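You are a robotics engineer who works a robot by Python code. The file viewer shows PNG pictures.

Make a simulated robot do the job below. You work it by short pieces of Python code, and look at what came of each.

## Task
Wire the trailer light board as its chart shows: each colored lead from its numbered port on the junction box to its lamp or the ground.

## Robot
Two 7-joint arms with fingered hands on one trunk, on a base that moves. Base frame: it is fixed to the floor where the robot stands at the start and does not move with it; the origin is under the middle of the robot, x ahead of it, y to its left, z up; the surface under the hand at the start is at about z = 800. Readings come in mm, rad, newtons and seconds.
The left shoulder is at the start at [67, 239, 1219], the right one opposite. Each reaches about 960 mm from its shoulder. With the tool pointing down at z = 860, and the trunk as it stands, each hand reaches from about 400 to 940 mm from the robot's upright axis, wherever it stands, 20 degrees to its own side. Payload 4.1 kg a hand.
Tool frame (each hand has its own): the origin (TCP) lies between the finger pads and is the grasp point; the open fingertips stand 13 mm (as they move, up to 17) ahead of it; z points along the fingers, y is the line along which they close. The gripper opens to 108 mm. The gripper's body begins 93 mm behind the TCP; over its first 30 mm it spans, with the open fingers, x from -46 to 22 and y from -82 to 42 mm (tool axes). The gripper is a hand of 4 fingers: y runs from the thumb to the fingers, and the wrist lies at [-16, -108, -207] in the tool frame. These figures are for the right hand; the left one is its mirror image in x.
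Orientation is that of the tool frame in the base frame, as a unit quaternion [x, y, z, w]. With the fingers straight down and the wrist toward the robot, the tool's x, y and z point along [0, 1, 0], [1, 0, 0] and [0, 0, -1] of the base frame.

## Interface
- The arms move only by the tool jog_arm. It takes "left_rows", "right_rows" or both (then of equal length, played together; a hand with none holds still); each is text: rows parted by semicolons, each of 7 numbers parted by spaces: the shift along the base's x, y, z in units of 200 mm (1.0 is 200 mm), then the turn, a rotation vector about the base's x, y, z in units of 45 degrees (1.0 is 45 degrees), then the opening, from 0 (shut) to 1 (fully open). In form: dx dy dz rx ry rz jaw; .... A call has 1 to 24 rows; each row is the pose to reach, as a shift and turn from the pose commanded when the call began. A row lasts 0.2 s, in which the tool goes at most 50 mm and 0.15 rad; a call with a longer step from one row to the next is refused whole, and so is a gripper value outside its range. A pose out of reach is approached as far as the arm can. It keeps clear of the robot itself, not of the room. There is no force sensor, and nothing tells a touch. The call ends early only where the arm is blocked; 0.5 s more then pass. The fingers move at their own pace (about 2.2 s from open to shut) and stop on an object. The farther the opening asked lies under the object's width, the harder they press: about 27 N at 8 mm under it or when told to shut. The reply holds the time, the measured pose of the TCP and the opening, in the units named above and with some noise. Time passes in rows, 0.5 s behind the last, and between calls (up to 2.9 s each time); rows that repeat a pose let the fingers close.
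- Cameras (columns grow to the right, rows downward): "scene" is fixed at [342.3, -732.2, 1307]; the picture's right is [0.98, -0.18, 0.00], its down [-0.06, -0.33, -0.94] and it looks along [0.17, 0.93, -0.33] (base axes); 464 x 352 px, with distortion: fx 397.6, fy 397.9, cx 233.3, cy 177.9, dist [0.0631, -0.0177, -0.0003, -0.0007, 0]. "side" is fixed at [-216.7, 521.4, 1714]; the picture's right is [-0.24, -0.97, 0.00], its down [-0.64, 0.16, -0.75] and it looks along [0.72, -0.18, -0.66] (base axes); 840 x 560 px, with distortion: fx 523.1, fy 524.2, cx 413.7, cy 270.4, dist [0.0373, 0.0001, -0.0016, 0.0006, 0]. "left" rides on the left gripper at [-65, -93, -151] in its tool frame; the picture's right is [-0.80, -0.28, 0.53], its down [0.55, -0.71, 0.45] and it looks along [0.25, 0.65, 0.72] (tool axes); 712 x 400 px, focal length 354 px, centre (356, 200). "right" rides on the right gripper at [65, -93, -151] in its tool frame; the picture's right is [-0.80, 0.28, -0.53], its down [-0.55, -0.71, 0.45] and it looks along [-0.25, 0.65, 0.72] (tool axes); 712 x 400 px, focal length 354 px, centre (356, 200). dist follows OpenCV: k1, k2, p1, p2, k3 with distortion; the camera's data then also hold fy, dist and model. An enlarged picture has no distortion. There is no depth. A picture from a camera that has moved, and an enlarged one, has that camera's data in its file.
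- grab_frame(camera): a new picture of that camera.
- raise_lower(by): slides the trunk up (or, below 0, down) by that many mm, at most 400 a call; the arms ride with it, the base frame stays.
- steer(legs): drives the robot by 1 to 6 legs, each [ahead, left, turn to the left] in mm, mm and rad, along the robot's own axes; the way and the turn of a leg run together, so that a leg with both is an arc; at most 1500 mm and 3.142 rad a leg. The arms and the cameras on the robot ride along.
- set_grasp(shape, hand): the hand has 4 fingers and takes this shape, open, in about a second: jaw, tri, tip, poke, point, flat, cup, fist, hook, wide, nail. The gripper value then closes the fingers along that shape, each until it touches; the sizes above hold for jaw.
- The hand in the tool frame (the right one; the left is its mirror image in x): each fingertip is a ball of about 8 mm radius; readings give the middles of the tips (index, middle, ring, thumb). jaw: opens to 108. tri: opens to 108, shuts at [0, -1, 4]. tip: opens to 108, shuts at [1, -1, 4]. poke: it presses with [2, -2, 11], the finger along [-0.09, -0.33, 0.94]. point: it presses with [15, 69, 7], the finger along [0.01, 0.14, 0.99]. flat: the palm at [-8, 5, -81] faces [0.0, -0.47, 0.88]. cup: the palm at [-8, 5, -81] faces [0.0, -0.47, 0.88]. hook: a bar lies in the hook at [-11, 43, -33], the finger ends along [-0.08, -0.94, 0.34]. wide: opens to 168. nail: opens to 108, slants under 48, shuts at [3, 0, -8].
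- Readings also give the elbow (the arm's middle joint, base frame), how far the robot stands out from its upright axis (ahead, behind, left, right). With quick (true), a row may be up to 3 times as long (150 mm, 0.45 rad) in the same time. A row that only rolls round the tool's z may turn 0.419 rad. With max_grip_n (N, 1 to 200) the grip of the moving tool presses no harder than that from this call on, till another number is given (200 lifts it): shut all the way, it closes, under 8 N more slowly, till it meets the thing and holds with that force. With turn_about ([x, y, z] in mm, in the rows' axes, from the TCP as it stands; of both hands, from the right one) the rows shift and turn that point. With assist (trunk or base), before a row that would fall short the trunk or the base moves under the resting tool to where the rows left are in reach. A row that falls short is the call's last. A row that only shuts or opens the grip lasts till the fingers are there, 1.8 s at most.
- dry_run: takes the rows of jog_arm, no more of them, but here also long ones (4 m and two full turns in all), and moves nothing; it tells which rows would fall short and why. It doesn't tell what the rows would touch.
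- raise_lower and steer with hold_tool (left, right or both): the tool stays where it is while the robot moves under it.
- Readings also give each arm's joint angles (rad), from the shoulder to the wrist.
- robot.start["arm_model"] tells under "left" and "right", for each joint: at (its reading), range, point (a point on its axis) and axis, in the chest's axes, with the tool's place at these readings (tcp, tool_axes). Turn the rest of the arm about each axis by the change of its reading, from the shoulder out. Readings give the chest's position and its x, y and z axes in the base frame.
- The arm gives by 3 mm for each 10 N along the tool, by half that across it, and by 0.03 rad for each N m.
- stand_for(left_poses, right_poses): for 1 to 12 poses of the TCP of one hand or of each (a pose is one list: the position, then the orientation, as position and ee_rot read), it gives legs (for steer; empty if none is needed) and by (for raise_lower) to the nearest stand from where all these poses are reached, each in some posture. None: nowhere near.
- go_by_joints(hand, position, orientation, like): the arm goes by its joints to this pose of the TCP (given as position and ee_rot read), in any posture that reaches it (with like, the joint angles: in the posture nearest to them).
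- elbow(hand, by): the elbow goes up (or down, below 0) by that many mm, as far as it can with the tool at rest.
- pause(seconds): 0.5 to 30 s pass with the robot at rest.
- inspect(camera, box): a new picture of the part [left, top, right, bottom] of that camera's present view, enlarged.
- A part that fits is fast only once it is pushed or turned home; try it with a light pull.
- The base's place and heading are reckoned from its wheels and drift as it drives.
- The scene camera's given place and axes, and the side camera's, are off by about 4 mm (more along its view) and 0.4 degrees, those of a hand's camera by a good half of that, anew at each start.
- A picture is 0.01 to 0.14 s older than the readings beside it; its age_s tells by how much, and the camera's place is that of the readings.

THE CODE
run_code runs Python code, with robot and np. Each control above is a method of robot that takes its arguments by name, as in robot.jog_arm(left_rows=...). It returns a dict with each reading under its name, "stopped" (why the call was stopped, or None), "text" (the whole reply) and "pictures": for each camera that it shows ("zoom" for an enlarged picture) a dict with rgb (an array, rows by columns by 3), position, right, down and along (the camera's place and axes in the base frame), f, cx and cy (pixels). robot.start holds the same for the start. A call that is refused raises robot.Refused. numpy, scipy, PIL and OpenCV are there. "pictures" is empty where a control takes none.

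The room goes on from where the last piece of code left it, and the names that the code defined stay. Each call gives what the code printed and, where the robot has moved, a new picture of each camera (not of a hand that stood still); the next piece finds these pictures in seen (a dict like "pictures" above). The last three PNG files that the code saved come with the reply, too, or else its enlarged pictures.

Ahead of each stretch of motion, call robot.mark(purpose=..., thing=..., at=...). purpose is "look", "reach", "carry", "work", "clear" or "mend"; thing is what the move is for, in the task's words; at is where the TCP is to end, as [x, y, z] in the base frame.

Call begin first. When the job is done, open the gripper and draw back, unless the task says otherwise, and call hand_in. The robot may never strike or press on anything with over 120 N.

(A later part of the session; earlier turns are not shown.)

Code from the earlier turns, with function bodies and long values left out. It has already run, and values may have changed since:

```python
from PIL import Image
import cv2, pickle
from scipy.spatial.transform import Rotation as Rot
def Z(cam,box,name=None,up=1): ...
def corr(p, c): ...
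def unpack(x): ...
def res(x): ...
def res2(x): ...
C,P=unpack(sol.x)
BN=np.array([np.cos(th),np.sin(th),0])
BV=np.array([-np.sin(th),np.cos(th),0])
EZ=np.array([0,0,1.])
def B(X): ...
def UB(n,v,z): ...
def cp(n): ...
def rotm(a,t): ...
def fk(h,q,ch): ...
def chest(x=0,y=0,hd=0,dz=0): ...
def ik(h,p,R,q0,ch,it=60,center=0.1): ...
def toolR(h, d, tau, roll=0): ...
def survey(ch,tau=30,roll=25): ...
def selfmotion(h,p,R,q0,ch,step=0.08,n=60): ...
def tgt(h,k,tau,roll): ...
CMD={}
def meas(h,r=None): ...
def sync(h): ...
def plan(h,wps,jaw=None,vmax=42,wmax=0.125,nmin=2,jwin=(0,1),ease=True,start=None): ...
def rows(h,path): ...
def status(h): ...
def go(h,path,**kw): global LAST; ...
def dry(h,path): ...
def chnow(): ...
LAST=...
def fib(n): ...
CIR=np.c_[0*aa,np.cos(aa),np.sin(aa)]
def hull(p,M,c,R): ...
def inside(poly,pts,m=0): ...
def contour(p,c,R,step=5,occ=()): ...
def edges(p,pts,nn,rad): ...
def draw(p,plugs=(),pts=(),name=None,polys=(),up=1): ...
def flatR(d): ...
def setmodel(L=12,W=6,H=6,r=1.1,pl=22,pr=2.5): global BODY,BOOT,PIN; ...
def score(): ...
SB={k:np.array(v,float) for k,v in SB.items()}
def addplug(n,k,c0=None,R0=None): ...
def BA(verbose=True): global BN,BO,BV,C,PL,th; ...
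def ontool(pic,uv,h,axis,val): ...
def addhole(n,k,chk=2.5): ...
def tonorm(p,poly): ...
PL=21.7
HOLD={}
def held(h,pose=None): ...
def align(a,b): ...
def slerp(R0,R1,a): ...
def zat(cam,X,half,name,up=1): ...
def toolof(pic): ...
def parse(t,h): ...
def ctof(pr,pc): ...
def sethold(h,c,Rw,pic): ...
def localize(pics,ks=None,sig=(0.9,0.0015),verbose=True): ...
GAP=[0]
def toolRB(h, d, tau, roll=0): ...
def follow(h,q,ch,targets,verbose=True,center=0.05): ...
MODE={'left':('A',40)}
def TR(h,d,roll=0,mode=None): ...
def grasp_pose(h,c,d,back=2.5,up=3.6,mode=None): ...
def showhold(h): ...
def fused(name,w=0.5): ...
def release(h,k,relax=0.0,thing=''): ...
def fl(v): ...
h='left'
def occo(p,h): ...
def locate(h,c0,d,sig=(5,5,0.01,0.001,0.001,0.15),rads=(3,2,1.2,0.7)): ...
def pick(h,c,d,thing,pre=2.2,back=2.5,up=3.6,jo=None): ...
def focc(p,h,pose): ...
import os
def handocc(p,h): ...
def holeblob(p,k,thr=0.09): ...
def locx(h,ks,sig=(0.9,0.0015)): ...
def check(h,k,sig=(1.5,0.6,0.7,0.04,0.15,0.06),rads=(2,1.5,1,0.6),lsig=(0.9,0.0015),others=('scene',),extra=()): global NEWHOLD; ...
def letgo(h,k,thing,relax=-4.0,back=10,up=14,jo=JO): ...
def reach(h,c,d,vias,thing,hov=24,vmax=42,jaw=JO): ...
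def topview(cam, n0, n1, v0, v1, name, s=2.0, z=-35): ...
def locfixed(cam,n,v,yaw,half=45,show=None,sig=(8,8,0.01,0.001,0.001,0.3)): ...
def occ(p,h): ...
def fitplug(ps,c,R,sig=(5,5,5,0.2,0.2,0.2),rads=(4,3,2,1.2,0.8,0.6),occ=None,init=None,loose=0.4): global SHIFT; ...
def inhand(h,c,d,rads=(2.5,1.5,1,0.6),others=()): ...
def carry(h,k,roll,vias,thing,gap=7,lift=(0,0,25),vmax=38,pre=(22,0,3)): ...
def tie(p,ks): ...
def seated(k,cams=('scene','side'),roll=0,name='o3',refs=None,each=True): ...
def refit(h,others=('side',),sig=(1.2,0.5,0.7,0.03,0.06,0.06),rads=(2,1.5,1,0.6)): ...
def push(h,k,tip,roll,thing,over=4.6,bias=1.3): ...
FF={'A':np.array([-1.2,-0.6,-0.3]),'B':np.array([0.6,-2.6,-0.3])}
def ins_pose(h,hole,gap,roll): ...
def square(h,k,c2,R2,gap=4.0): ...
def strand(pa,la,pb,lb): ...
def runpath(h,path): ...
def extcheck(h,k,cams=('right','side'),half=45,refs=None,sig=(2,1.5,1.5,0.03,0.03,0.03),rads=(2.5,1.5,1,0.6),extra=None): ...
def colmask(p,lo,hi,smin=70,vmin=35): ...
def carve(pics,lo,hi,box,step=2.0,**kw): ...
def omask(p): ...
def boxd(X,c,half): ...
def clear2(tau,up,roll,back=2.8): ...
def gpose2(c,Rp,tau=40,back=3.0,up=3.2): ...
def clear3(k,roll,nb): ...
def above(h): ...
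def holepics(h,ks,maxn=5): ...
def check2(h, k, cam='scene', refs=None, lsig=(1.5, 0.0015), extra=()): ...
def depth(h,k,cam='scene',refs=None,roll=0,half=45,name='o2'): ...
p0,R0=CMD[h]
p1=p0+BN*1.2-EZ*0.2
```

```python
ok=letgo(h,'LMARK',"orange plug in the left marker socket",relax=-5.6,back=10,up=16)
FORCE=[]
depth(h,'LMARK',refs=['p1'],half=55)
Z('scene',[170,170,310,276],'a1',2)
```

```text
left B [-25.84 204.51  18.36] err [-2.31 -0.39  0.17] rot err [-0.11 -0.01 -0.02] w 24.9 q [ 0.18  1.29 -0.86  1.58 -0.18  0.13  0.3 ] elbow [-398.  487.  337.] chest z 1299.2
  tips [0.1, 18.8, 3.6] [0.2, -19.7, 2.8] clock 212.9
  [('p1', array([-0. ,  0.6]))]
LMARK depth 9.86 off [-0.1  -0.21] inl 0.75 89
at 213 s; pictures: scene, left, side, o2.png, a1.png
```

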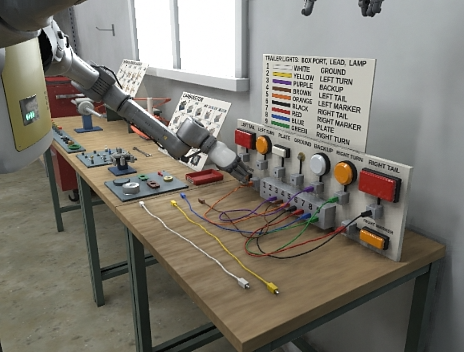

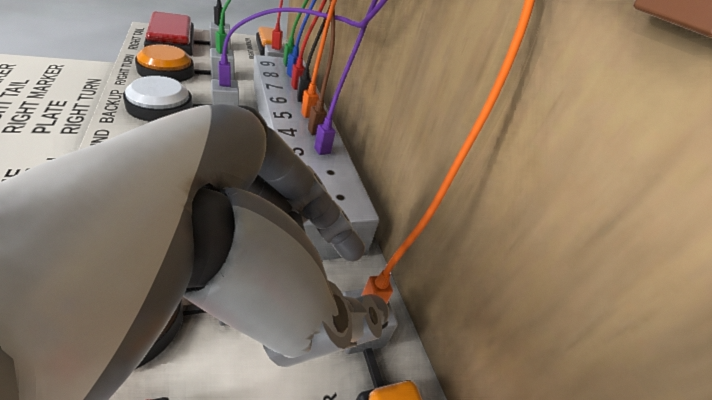

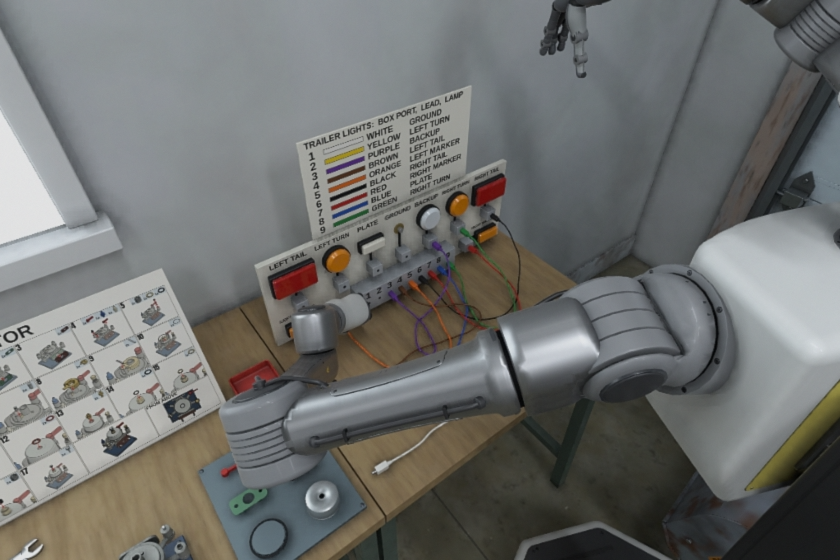

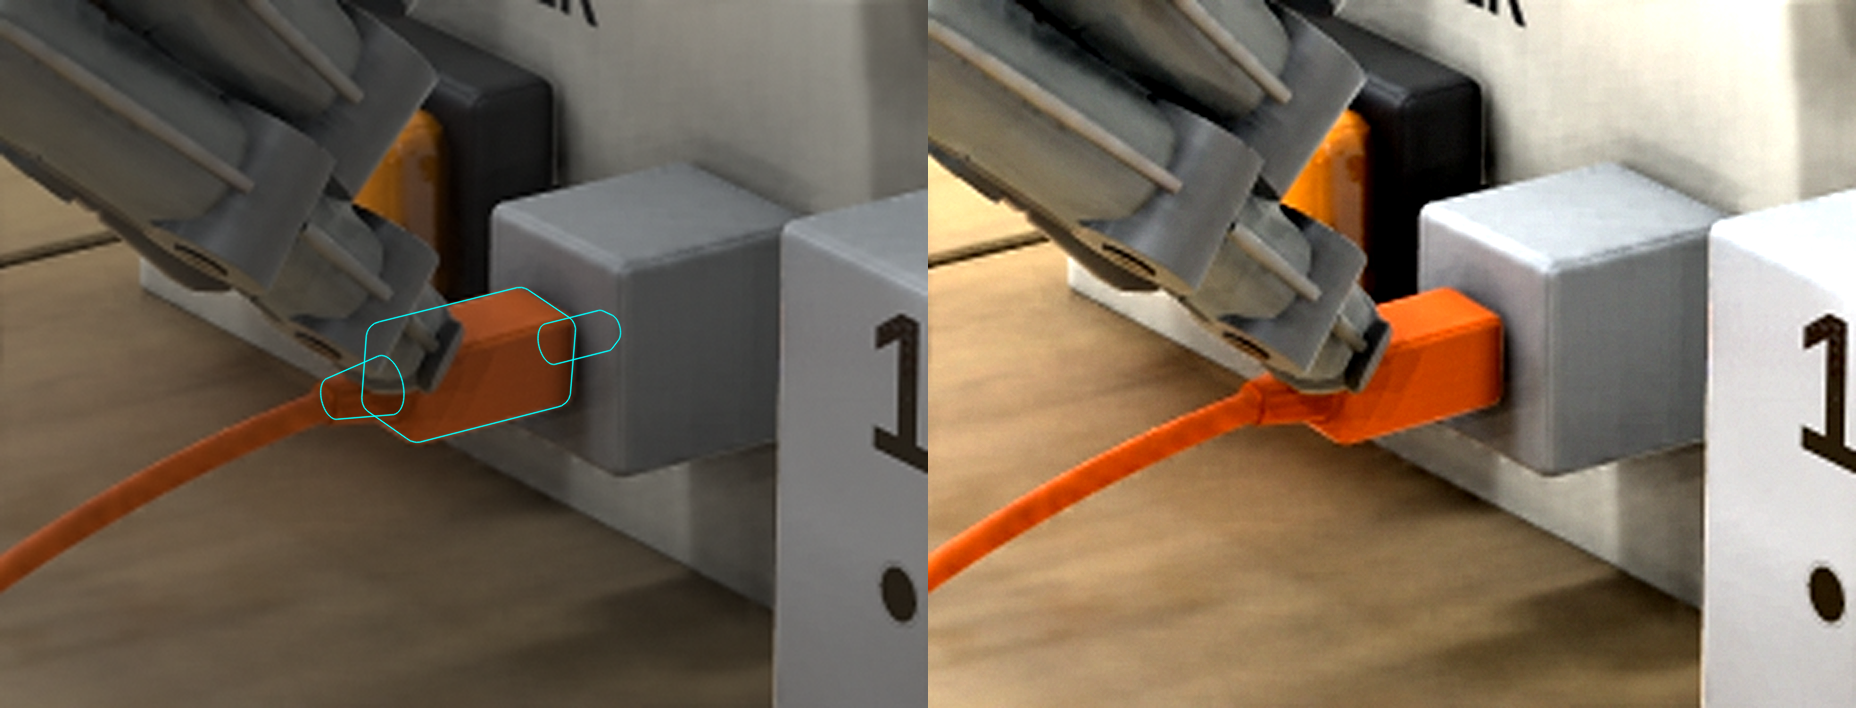

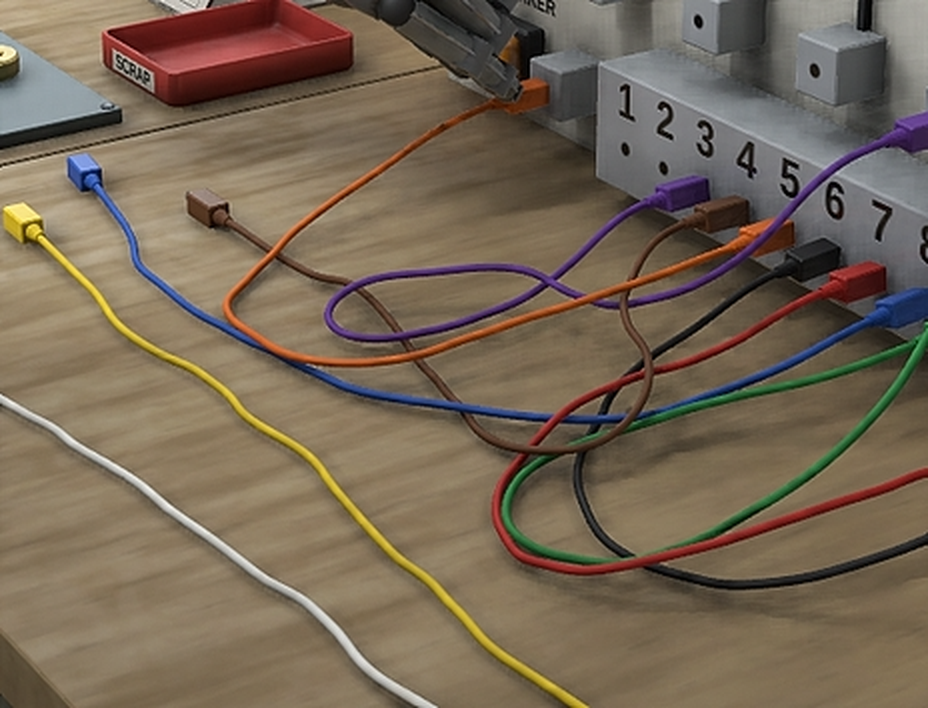

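```python
c,d=locfixed('scene',-166.5,236,90,show='o1')
pg,Rg=grasp_pose(h,c,d); p0,R0=CMD[h]
q=np.array(LAST['left_joint angles']); ch=chnow()
vias=[(-48,208,45,0.05),(-110,220,48,0.55)]
T=[('v%d'%i,UB(*v[:3]),slerp(R0,Rg,v[3]) if np.isscalar(v[3]) else v[3]) for i,v in enumerate(vias)]+[('g',pg,Rg)]
Ri=TR(h,BN,0)
cv=[(-160,245,15,0.1),(-110,270,60,0.6),(-45,275,80,1),(-2,275,78,1)]
T+=[('c%d'%i,UB(*v[:3]),slerp(Rg,Ri,v[3])) for i,v in enumerate(cv)]
follow(h,q,ch,T)
```

```text
plug [-168.56  235.57  -33.  ] yaw 89.3 inl 0.92
v0 err 0 mg 0.79 [ 0.11  1.34 -0.8   1.73 -0.18 -0.02  0.36] elbow [-417.  501.  356.]
v1 err 0 mg 0.44 [ 0.02  1.12 -0.72  2.08 -0.22 -1.12  0.61] elbow [-446.  478.  274.]
g err 0 mg 0.3 [ 0.03  0.64 -0.64  1.83 -0.41 -1.7   0.78] elbow [-485.  363.  144.]
c0 err 0 mg 0.32 [-0.06  0.61 -0.46  1.96 -0.46 -1.57  0.51] elbow [-519.  372.  138.]
c1 err 0 mg 0.43 [-0.28  1.08 -0.36  2.07 -0.14 -0.75  0.27] elbow [-524.  508.  275.]
c2 err 0 mg 0.47 [-0.06  1.45 -0.63  1.73  0.08  0.13  0.1 ] elbow [-444.  524.  396.]
c3 err 0 mg 0.8 [ 0.15  1.44 -0.82  1.59  0.09  0.2   0.14] elbow [-409.  506.  394.]
at 213 s; pictures: o1.png
```

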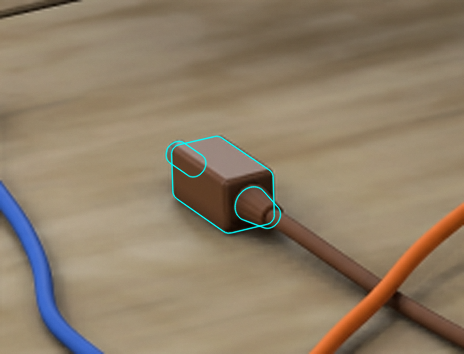

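```python
ok=reach(h,c,d,vias,"brown lead's left plug",jaw=0.2)
if ok:
    c0_,d0_=c.copy(),d.copy()
    c,d=locate(h,c,d)
    cs,ds=locfixed('side',*B(c0_)[:2],89,show='a2')
```

```text
left B [-169.47  229.01   -2.24] err [0.17 0.92 0.76] rot err [-0.04  0.19  0.16] w 19.5 q [ 0.08  0.73 -0.7   1.93 -0.33 -1.8   0.82] elbow [-462.  381.  166.] chest z 1299.0
  tips [-0.2, 18.3, 4.7] [1.2, -18.8, 3.2] clock 216.6
plug [-168.41  233.24  -33.  ] yaw 89.7 moved [-2.33 -0.18] inl 0.88 120 cmd-tool [ 0.78 -0.74  0.27]
plug [-168.03  235.17  -33.  ] yaw 90.5 inl 0.69
at 217 s; pictures: scene, left, side, a.png, o1.png, a2.png
```

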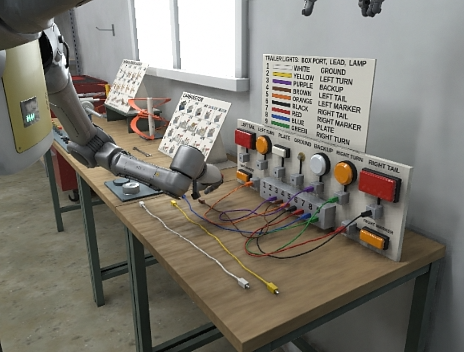

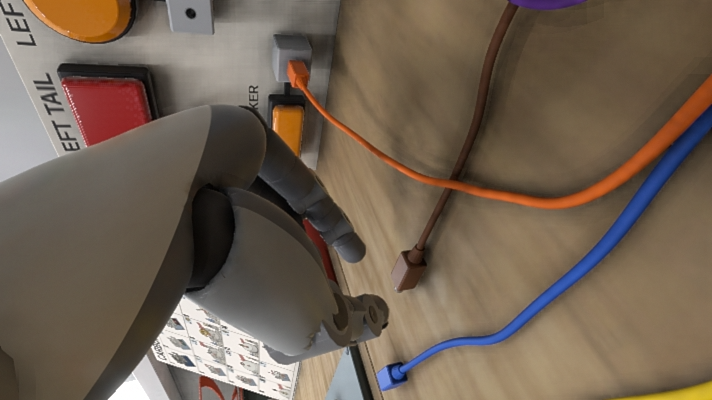

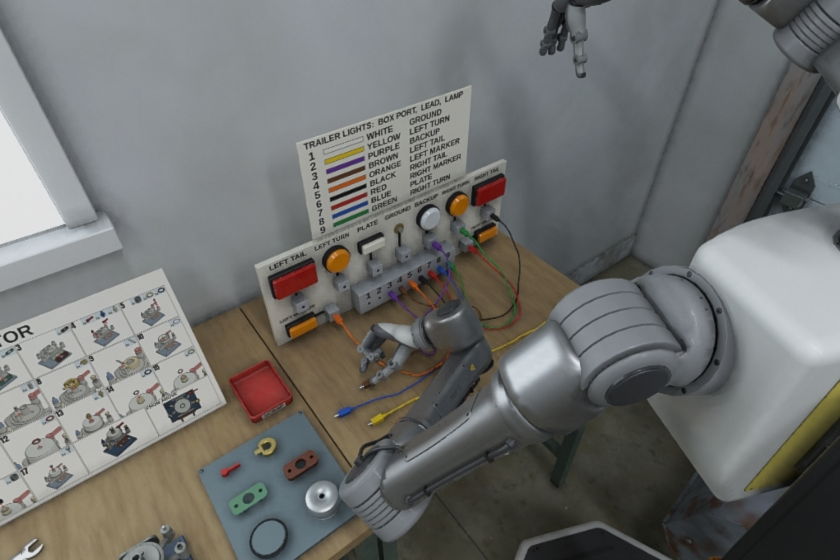

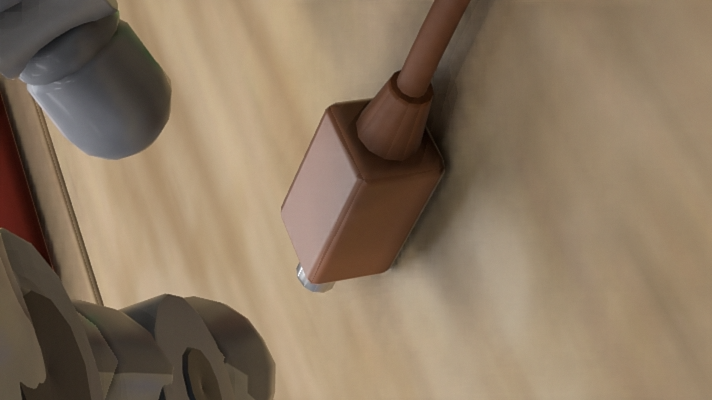

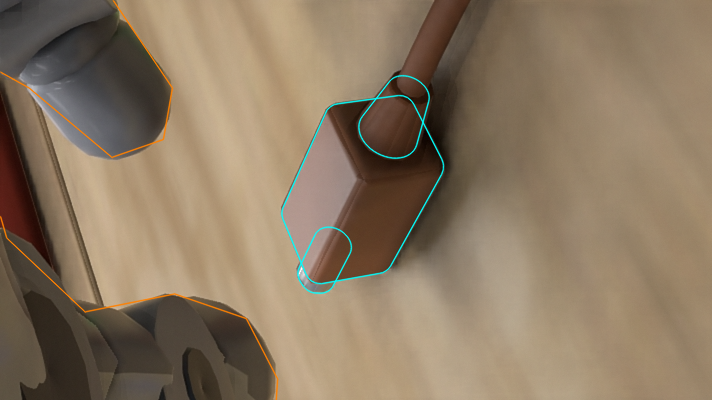

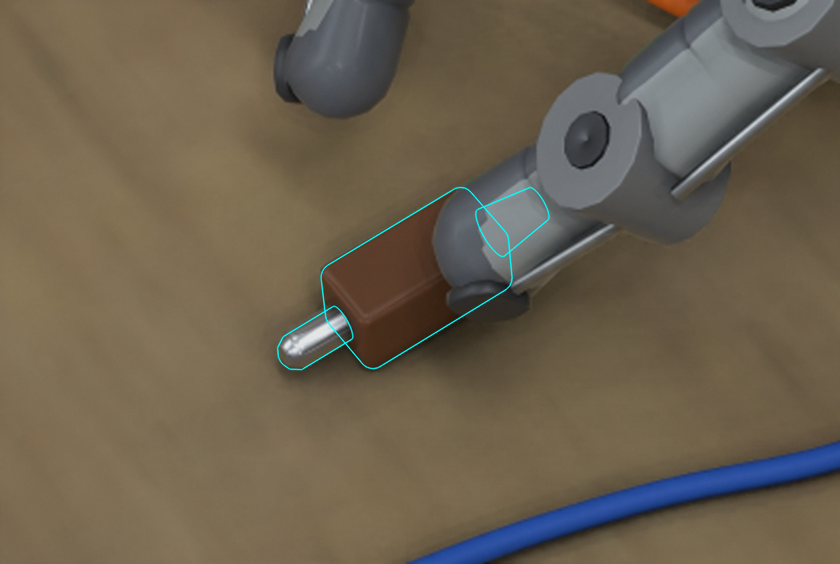

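```python
c=(c+cs)/2; d=(d+ds)/np.linalg.norm(d+ds)
pg,Rg=pick(h,c,d,"brown lead's left plug",pre=1.8,back=5.0,up=3.3)
inhand(h,c,d,others=('side',)); above(h)
```

```text
left B [-169.04  227.96  -26.54] err [-0.22  0.11  0.76] rot err [-0.19  0.19 -0.19] w 12.7 q [ 0.08  0.71 -0.73  1.86 -0.34 -1.76  0.87] elbow [-462.  377.  161.] chest z 1298.8
  tips [-2.2, 9.7, 2.6] [0.4, -13.0, 1.8] clock 218.5
 hold: centre [ 4.43 -0.9  -4.73] tip [26.11  0.04 -4.35] rpy [ 0.44 -0.98  2.49]
 fit [-0.86  0.11 -0.44] shift [-0.58 -0.18 -0.4 ] inl 0.7 159
 tips in plug frame (along, across, above) [-3.4  2.7  2.6] gap 22.7
at 219 s; pictures: scene, left, side, o2.png
```

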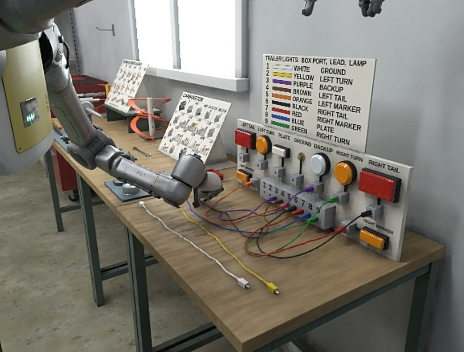

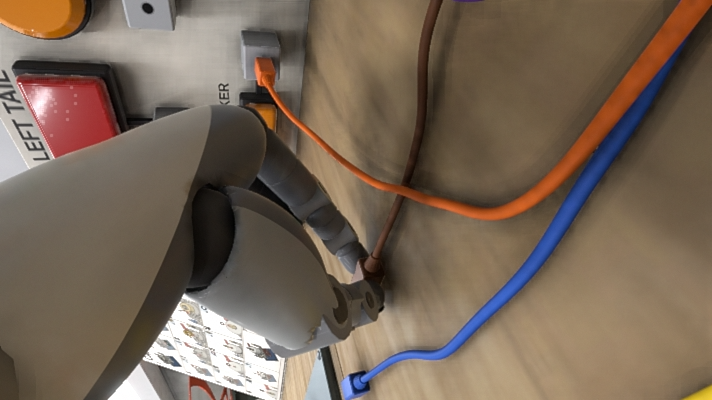

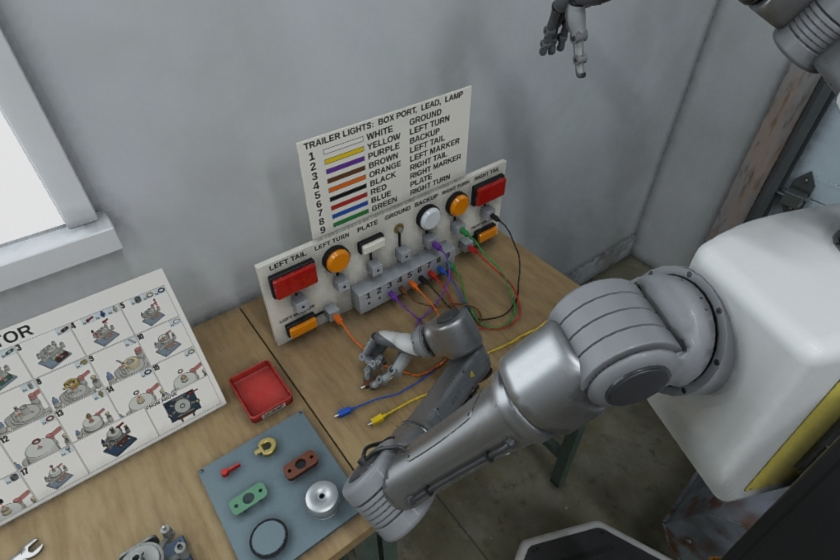

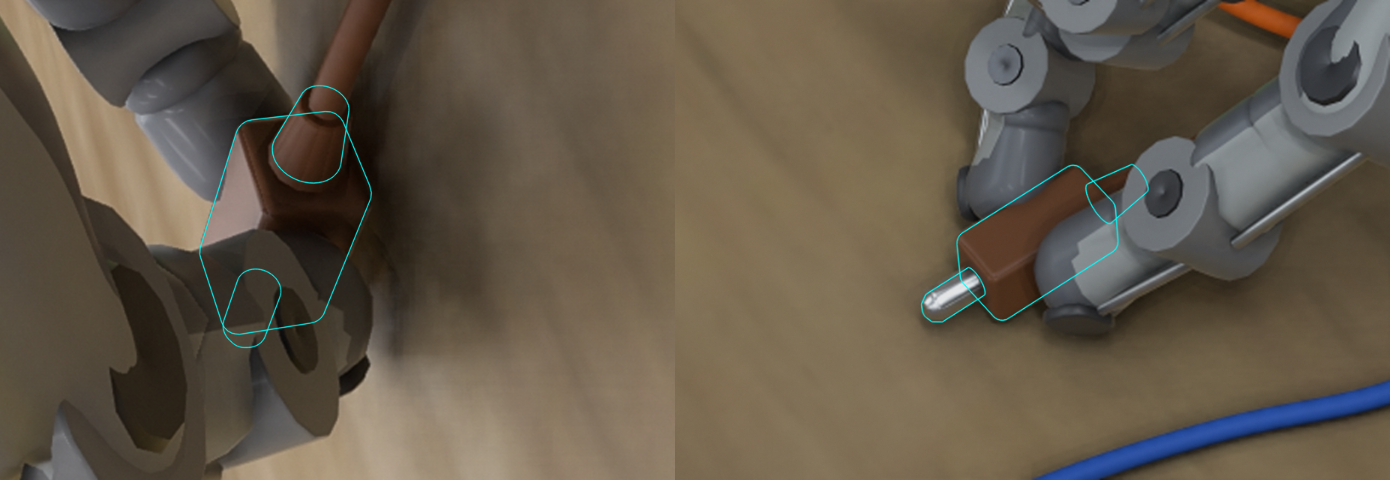

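```python
pi_,Ri=ins_pose(h,P['LTAIL'],8,0); p0,R0=CMD[h]
wps=[(p0+EZ*14+BV*8,R0),(UB(-160,272,18),slerp(R0,Ri,0.06)),(UB(-125,300,66),slerp(R0,Ri,0.33))]
path=plan(h,wps,vmax=24); print(len(path))
robot.mark(purpose="carry",thing="brown lead to the left tail lamp",at=fl(pi_))
ok=runpath(h,path)
refit(h); above(h)
Z('scene',[170,160,320,274],'a1',2)
```

```text
9
left B [-125.56  298.85   66.26] err [-0.56 -1.15  0.26] rot err [ 0.03 -0.06 -0.09] w 9.6 q [-0.15  1.18 -0.56  2.13 -0.2  -1.21  0.69] elbow [-483.  505.  295.] chest z 1299.0
  tips [-2.0, 9.7, 3.6] [-0.9, -11.1, 2.3] clock 220.9
 hold: centre [ 4.16 -0.97 -5.03] tip [25.86 -0.38 -5.06] rpy [1.89 0.11 1.57]
 fit [-0.28 -0.07 -0.3 ] shift [-1.08  0.74 -0.84] inl 0.78 145
 tips in plug frame (along, across, above) [-3.1  1.8  1.9] gap 20.8
at 221 s; pictures: scene, left, side, o2.png, a1.png
```

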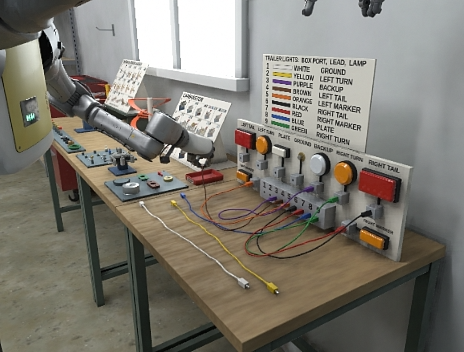

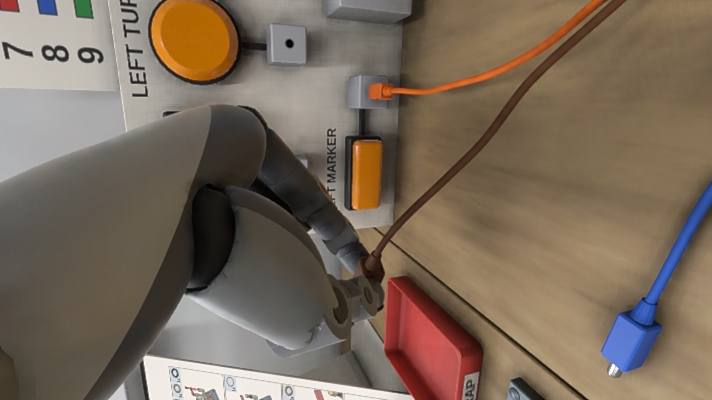

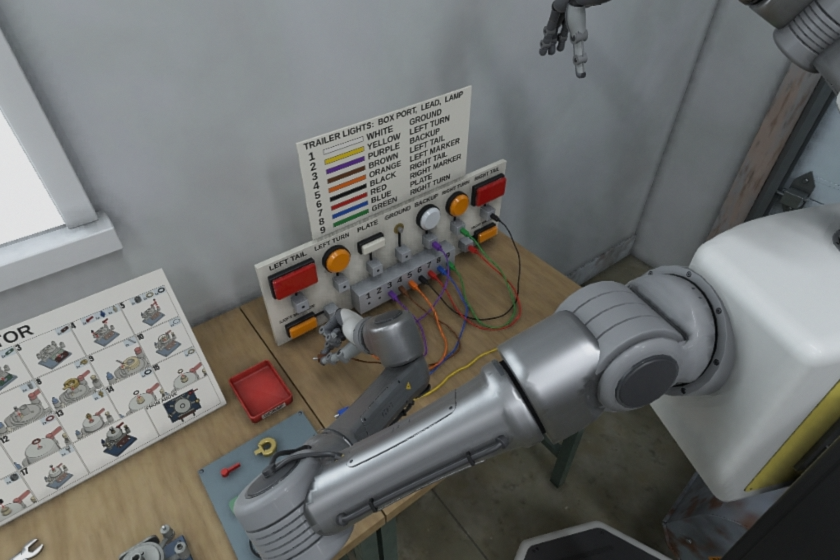

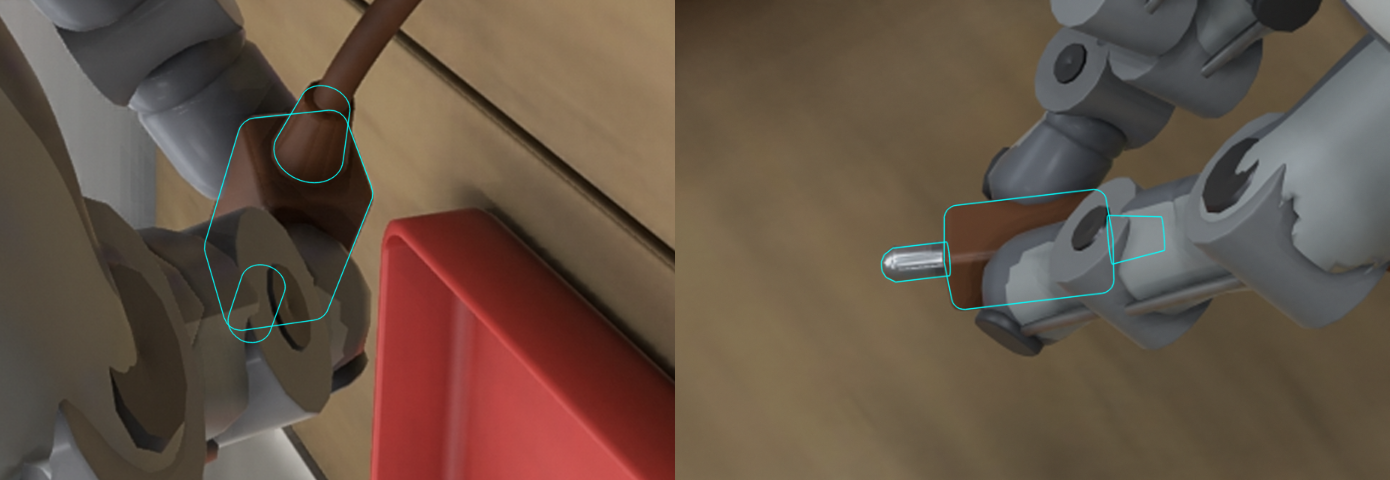

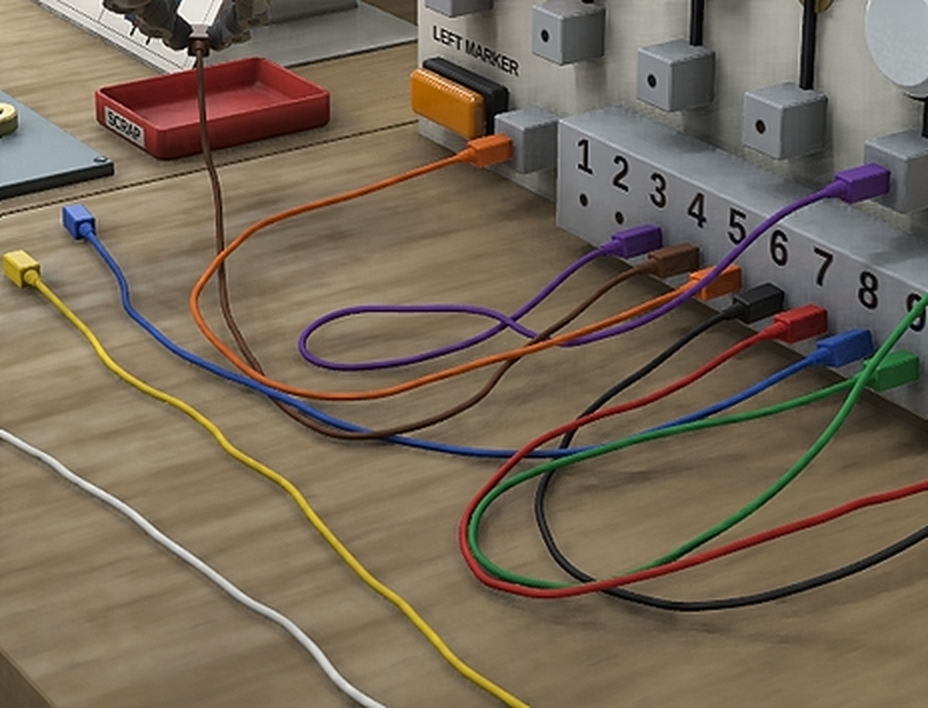

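```python
pi_,Ri=ins_pose(h,P['LTAIL'],8,0); p0,R0=CMD[h]
wps=[(UB(-78,288,80),slerp(R0,Ri,0.7)),(pi_-BN*18+EZ*2+BV*1,Ri),(pi_,Ri)]
path=plan(h,wps,vmax=30); print(len(path)); GAP[0]=8
robot.mark(purpose="carry",thing="brown lead to the left tail lamp",at=fl(pi_))
ok=runpath(h,path)
def overlay(k,c2,R2,cam='scene',half=45,name='o2',refs=None):
    zat(cam,P[k]-BN*10,half,'s_'); ps,info=tie(cp('s_'),refs or [k]); os.remove('s_.png'); print(' ',info)
    im=draw(ps,[(c2,R2)],pts=[P[k]],up=2); raw=cv2.resize(ps['rgb'],None,fx=2,fy=2,interpolation=cv2.INTER_CUBIC)
    raw=np.clip((raw.astype(float)-25)*2.2,0,255).astype(np.uint8)
    Image.fromarray(np.hstack([im,raw])).save(name+'.png'); return ps
if ok:
    c2,R2,tip=check(h,'LTAIL',sig=(1,0.5,0.6,0.04,0.1,0.05),others=(),lsig=(1.5,0.0015)); ps=overlay('LTAIL',c2,R2)
```

```text
12
left B [-22.35 274.96  79.76] err [-1.11  1.48  1.04] rot err [-0.05 -0.18  0.31] w 9.1 q [-0.02  1.4  -0.58  1.58 -0.32  0.27  0.46] elbow [-441.  518.  373.] chest z 1299.2
  tips [-2.0, 9.7, 3.6] [-0.9, -11.1, 2.3] clock 223.8
 loc ['p1', 'PLATE', 'p2', 'GND'] [-1.08  1.99  0.62] [-0.04 -0.01 -0.03] res 0.04
hand tip [-7.96  0.79 -1.02] axis [1.   0.   0.01] slip [-0.02 -0.03  0.02] [ 1.  -0.3 -0.1] inl 0.7 66
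 tool-cmd [-0.56  3.37 -0.92]
  [('LTAIL', array([-1.3,  0.2]))]
at 224 s; pictures: scene, left, side, o1.png, o2.png
```

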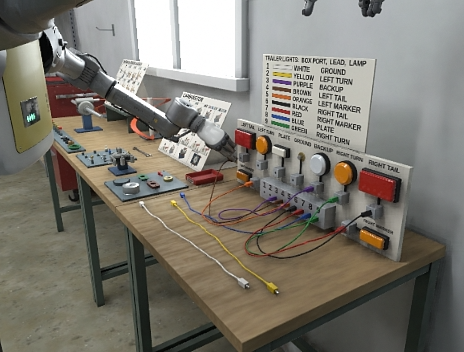

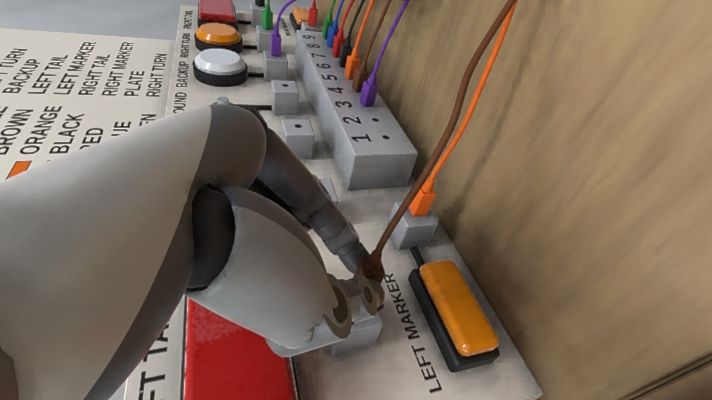

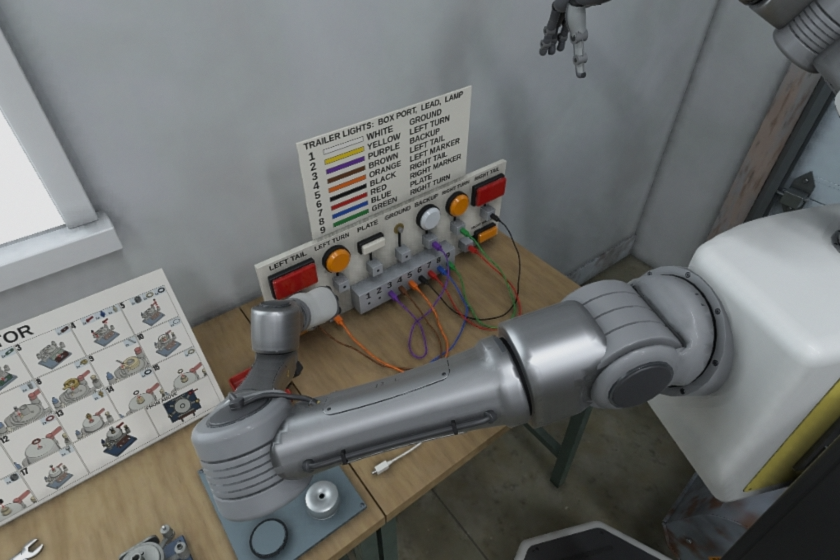

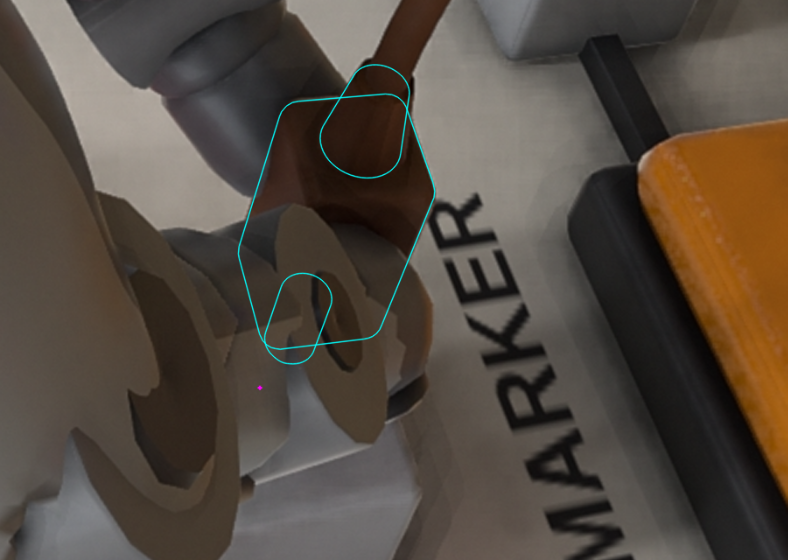

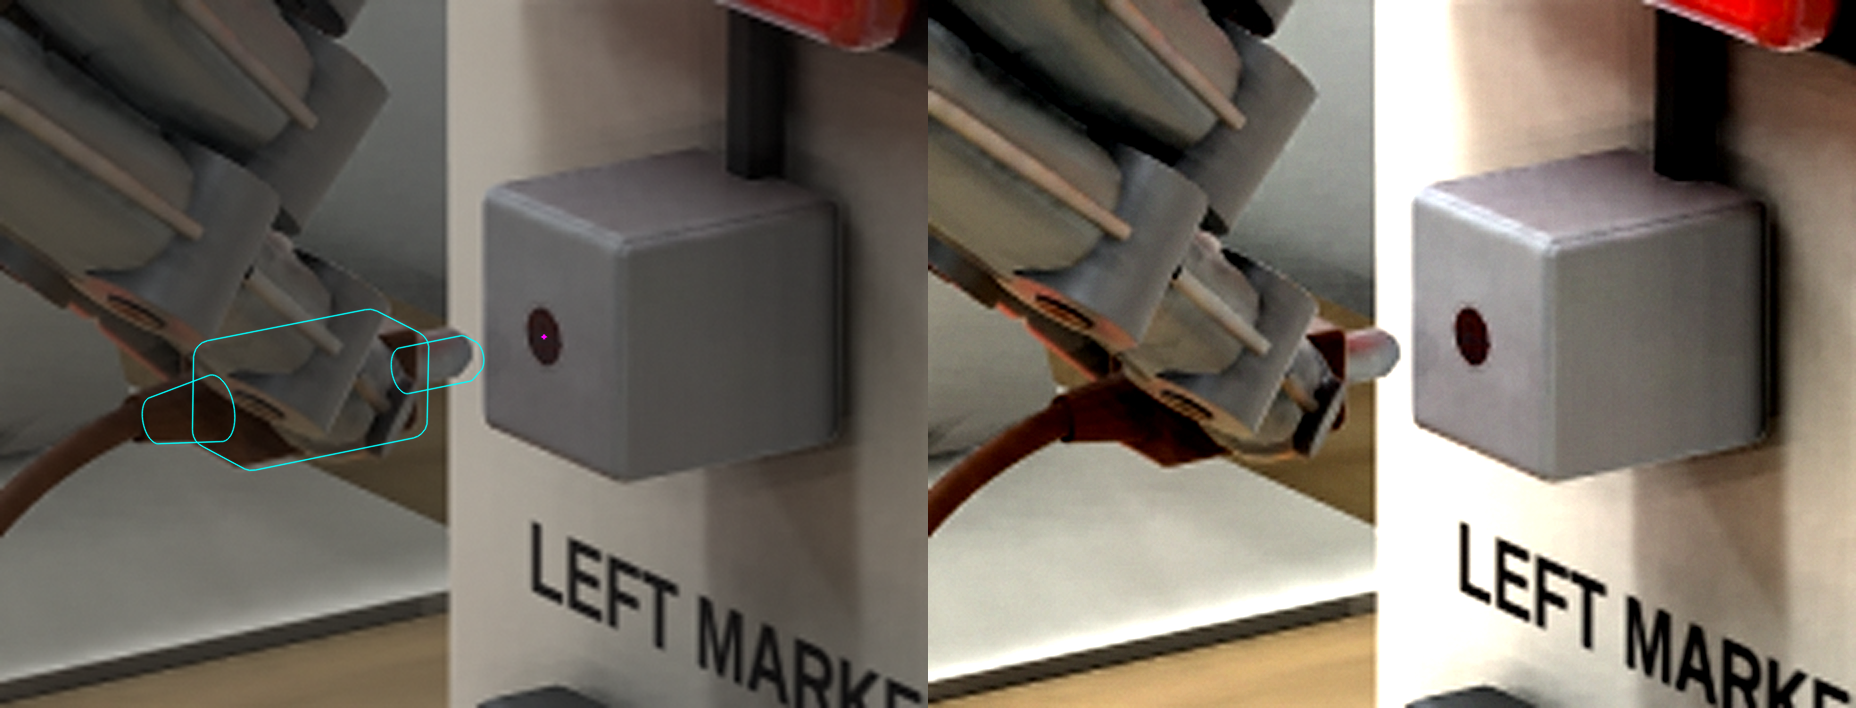

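```python
HOLD[h]=NEWHOLD
tip=np.array([-9.1,1.5,-0.35])
ok=push(h,'LTAIL',tip,0,"brown plug into the left tail socket",over=5.8,bias=1.3)
c2,R2,tip=check(h,'LTAIL',sig=(2,0.6,0.7,0.04,0.1,0.06),others=(),lsig=(1.5,0.0015))
depth(h,'LTAIL',half=50)
```

```text
left B [ -2.   272.27  79.06] err [-5.66  0.28  1.29] rot err [-0.39 -0.09  0.17] w 9.9 q [ 0.08  1.38 -0.66  1.5  -0.32  0.3   0.48] elbow [-419.  507.  371.] chest z 1297.9
  tips [-2.8, 10.4, 2.2] [-0.9, -11.1, 2.3] clock 225.5
 loc ['p1', 'PLATE', 'p2', 'GND'] [-1.62  1.88  0.4 ] [-0.04 -0.03 -0.04] res 0.03
hand tip [11.26 -1.1  -1.1 ] axis [ 1.    0.01 -0.02] slip [-0.81 -0.19 -0.03] [1.5 1.2 0.4] inl 0.76 68
 tool-cmd [-5.41  2.98  0.54]
LTAIL depth 9.77 off [-0.03 -0.07] inl 0.76 41
at 225 s; pictures: scene, left, side, o1.png, o2.png
```

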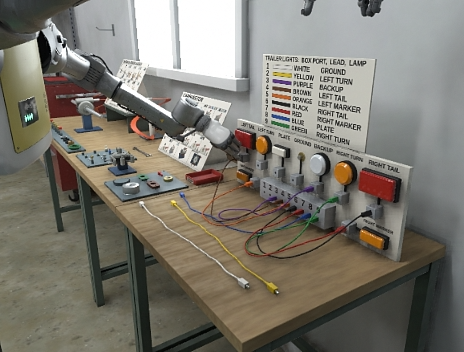

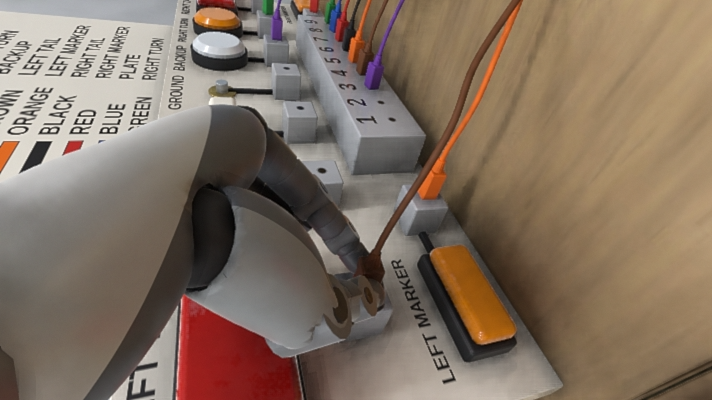

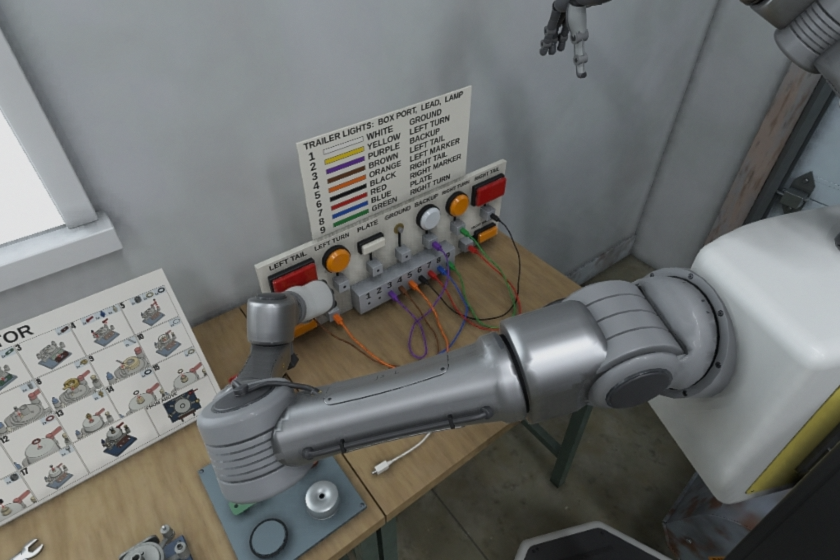

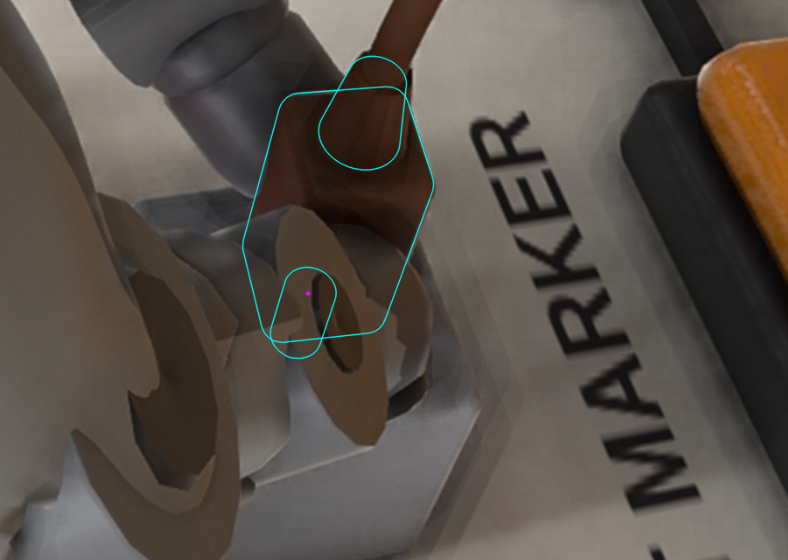

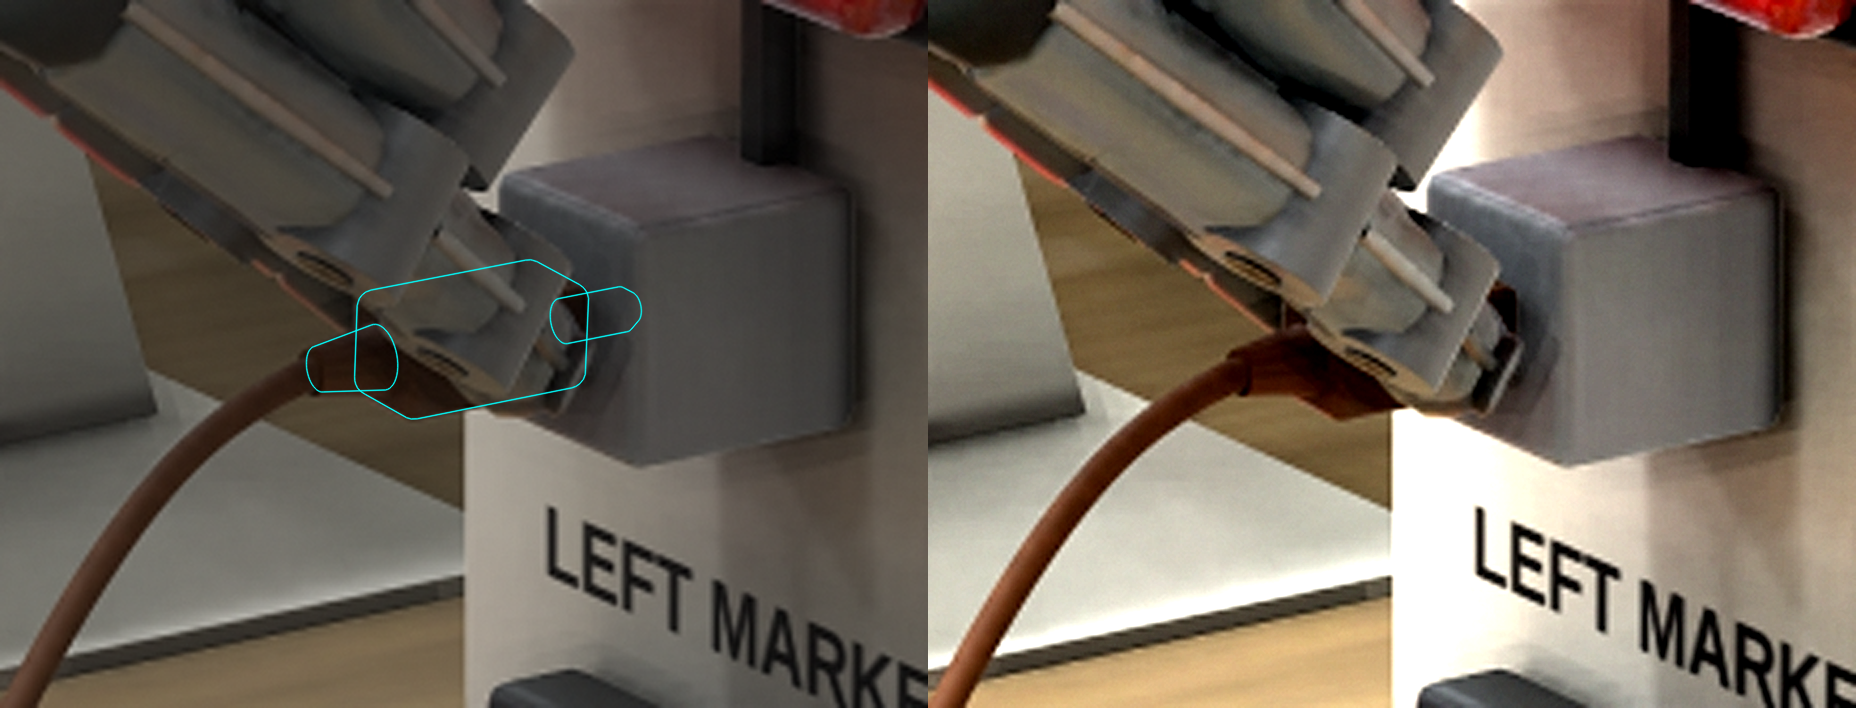

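```python
ok=letgo(h,'LTAIL',"brown plug in the left tail socket",relax=-5.8,back=10,up=16)
depth(h,'LTAIL',half=50)
c,d=locfixed('scene',-250.5,271,90,show='o1')
Z('scene',[160,160,320,282],'a1',2)
pg,Rg=grasp_pose(h,c,d); p0,R0=CMD[h]
q=np.array(LAST['left_joint angles']); ch=chnow()
vias=[(-60,280,112,0.06),(-170,275,75,0.6)]
T=[('v%d'%i,UB(*v[:3]),slerp(R0,Rg,v[3]) if np.isscalar(v[3]) else v[3]) for i,v in enumerate(vias)]+[('g',pg,Rg)]
Ri=TR(h,BN,0)
cv=[(-245,260,20,0.05),(-190,190,85,0.45),(-100,110,65,0.9),(-45,90,12,1),(-15,90,5,1)]
T+=[('c%d'%i,UB(*v[:3]),slerp(Rg,Ri,v[3])) for i,v in enumerate(cv)]
follow(h,q,ch,T)
```

```text
left B [-23.67 272.59  89.96] err [-0.21  0.3   0.89] rot err [-0.26 -0.22  0.23] w 25.0 q [-0.03  1.42 -0.58  1.61 -0.31  0.26  0.47] elbow [-436.  520.  383.] chest z 1297.7
  tips [-1.1, 18.5, 4.2] [1.2, -19.8, 3.3] clock 227.6
LTAIL depth 9.56 off [-0.05 -0.14] inl 0.79 87
plug [-252.29  269.15  -33.  ] yaw 87.3 inl 0.93
v0 err 0 mg 0.74 [-0.22  1.48 -0.43  1.78 -0.3   0.1   0.52] elbow [-465.  536.  408.]
v1 err 0 mg 0.27 [-0.22  1.24 -0.61  2.25 -0.3  -1.17  0.72] elbow [-494.  522.  318.]
g err 0 mg 0.27 [-0.2   0.67 -0.62  2.02 -0.54 -1.69  0.78] elbow [-564.  407.  150.]
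c0 err 0 mg 0.33 [-0.26  0.51 -0.42  2.13 -0.63 -1.6   0.45] elbow [-605.  370.  124.]
c1 err 0 mg 0.19 [-0.23  0.65 -0.4   2.32 -0.35 -1.3   0.06] elbow [-570.  408.  151.]
c2 err 0 mg 0.2 [-0.01  1.02 -0.55  2.1   0.15 -0.64 -0.19] elbow [-456.  464.  244.]
c3 err 0 mg 0.44 [ 0.19  1.03 -0.74  1.82  0.3  -0.36 -0.32] elbow [-404.  439.  254.]
c4 err 0 mg 0.71 [ 0.27  1.03 -0.8   1.72  0.37 -0.31 -0.35] elbow [-383.  426.  259.]
at 228 s; pictures: scene, left, side, o2.png, o1.png, a1.png
```

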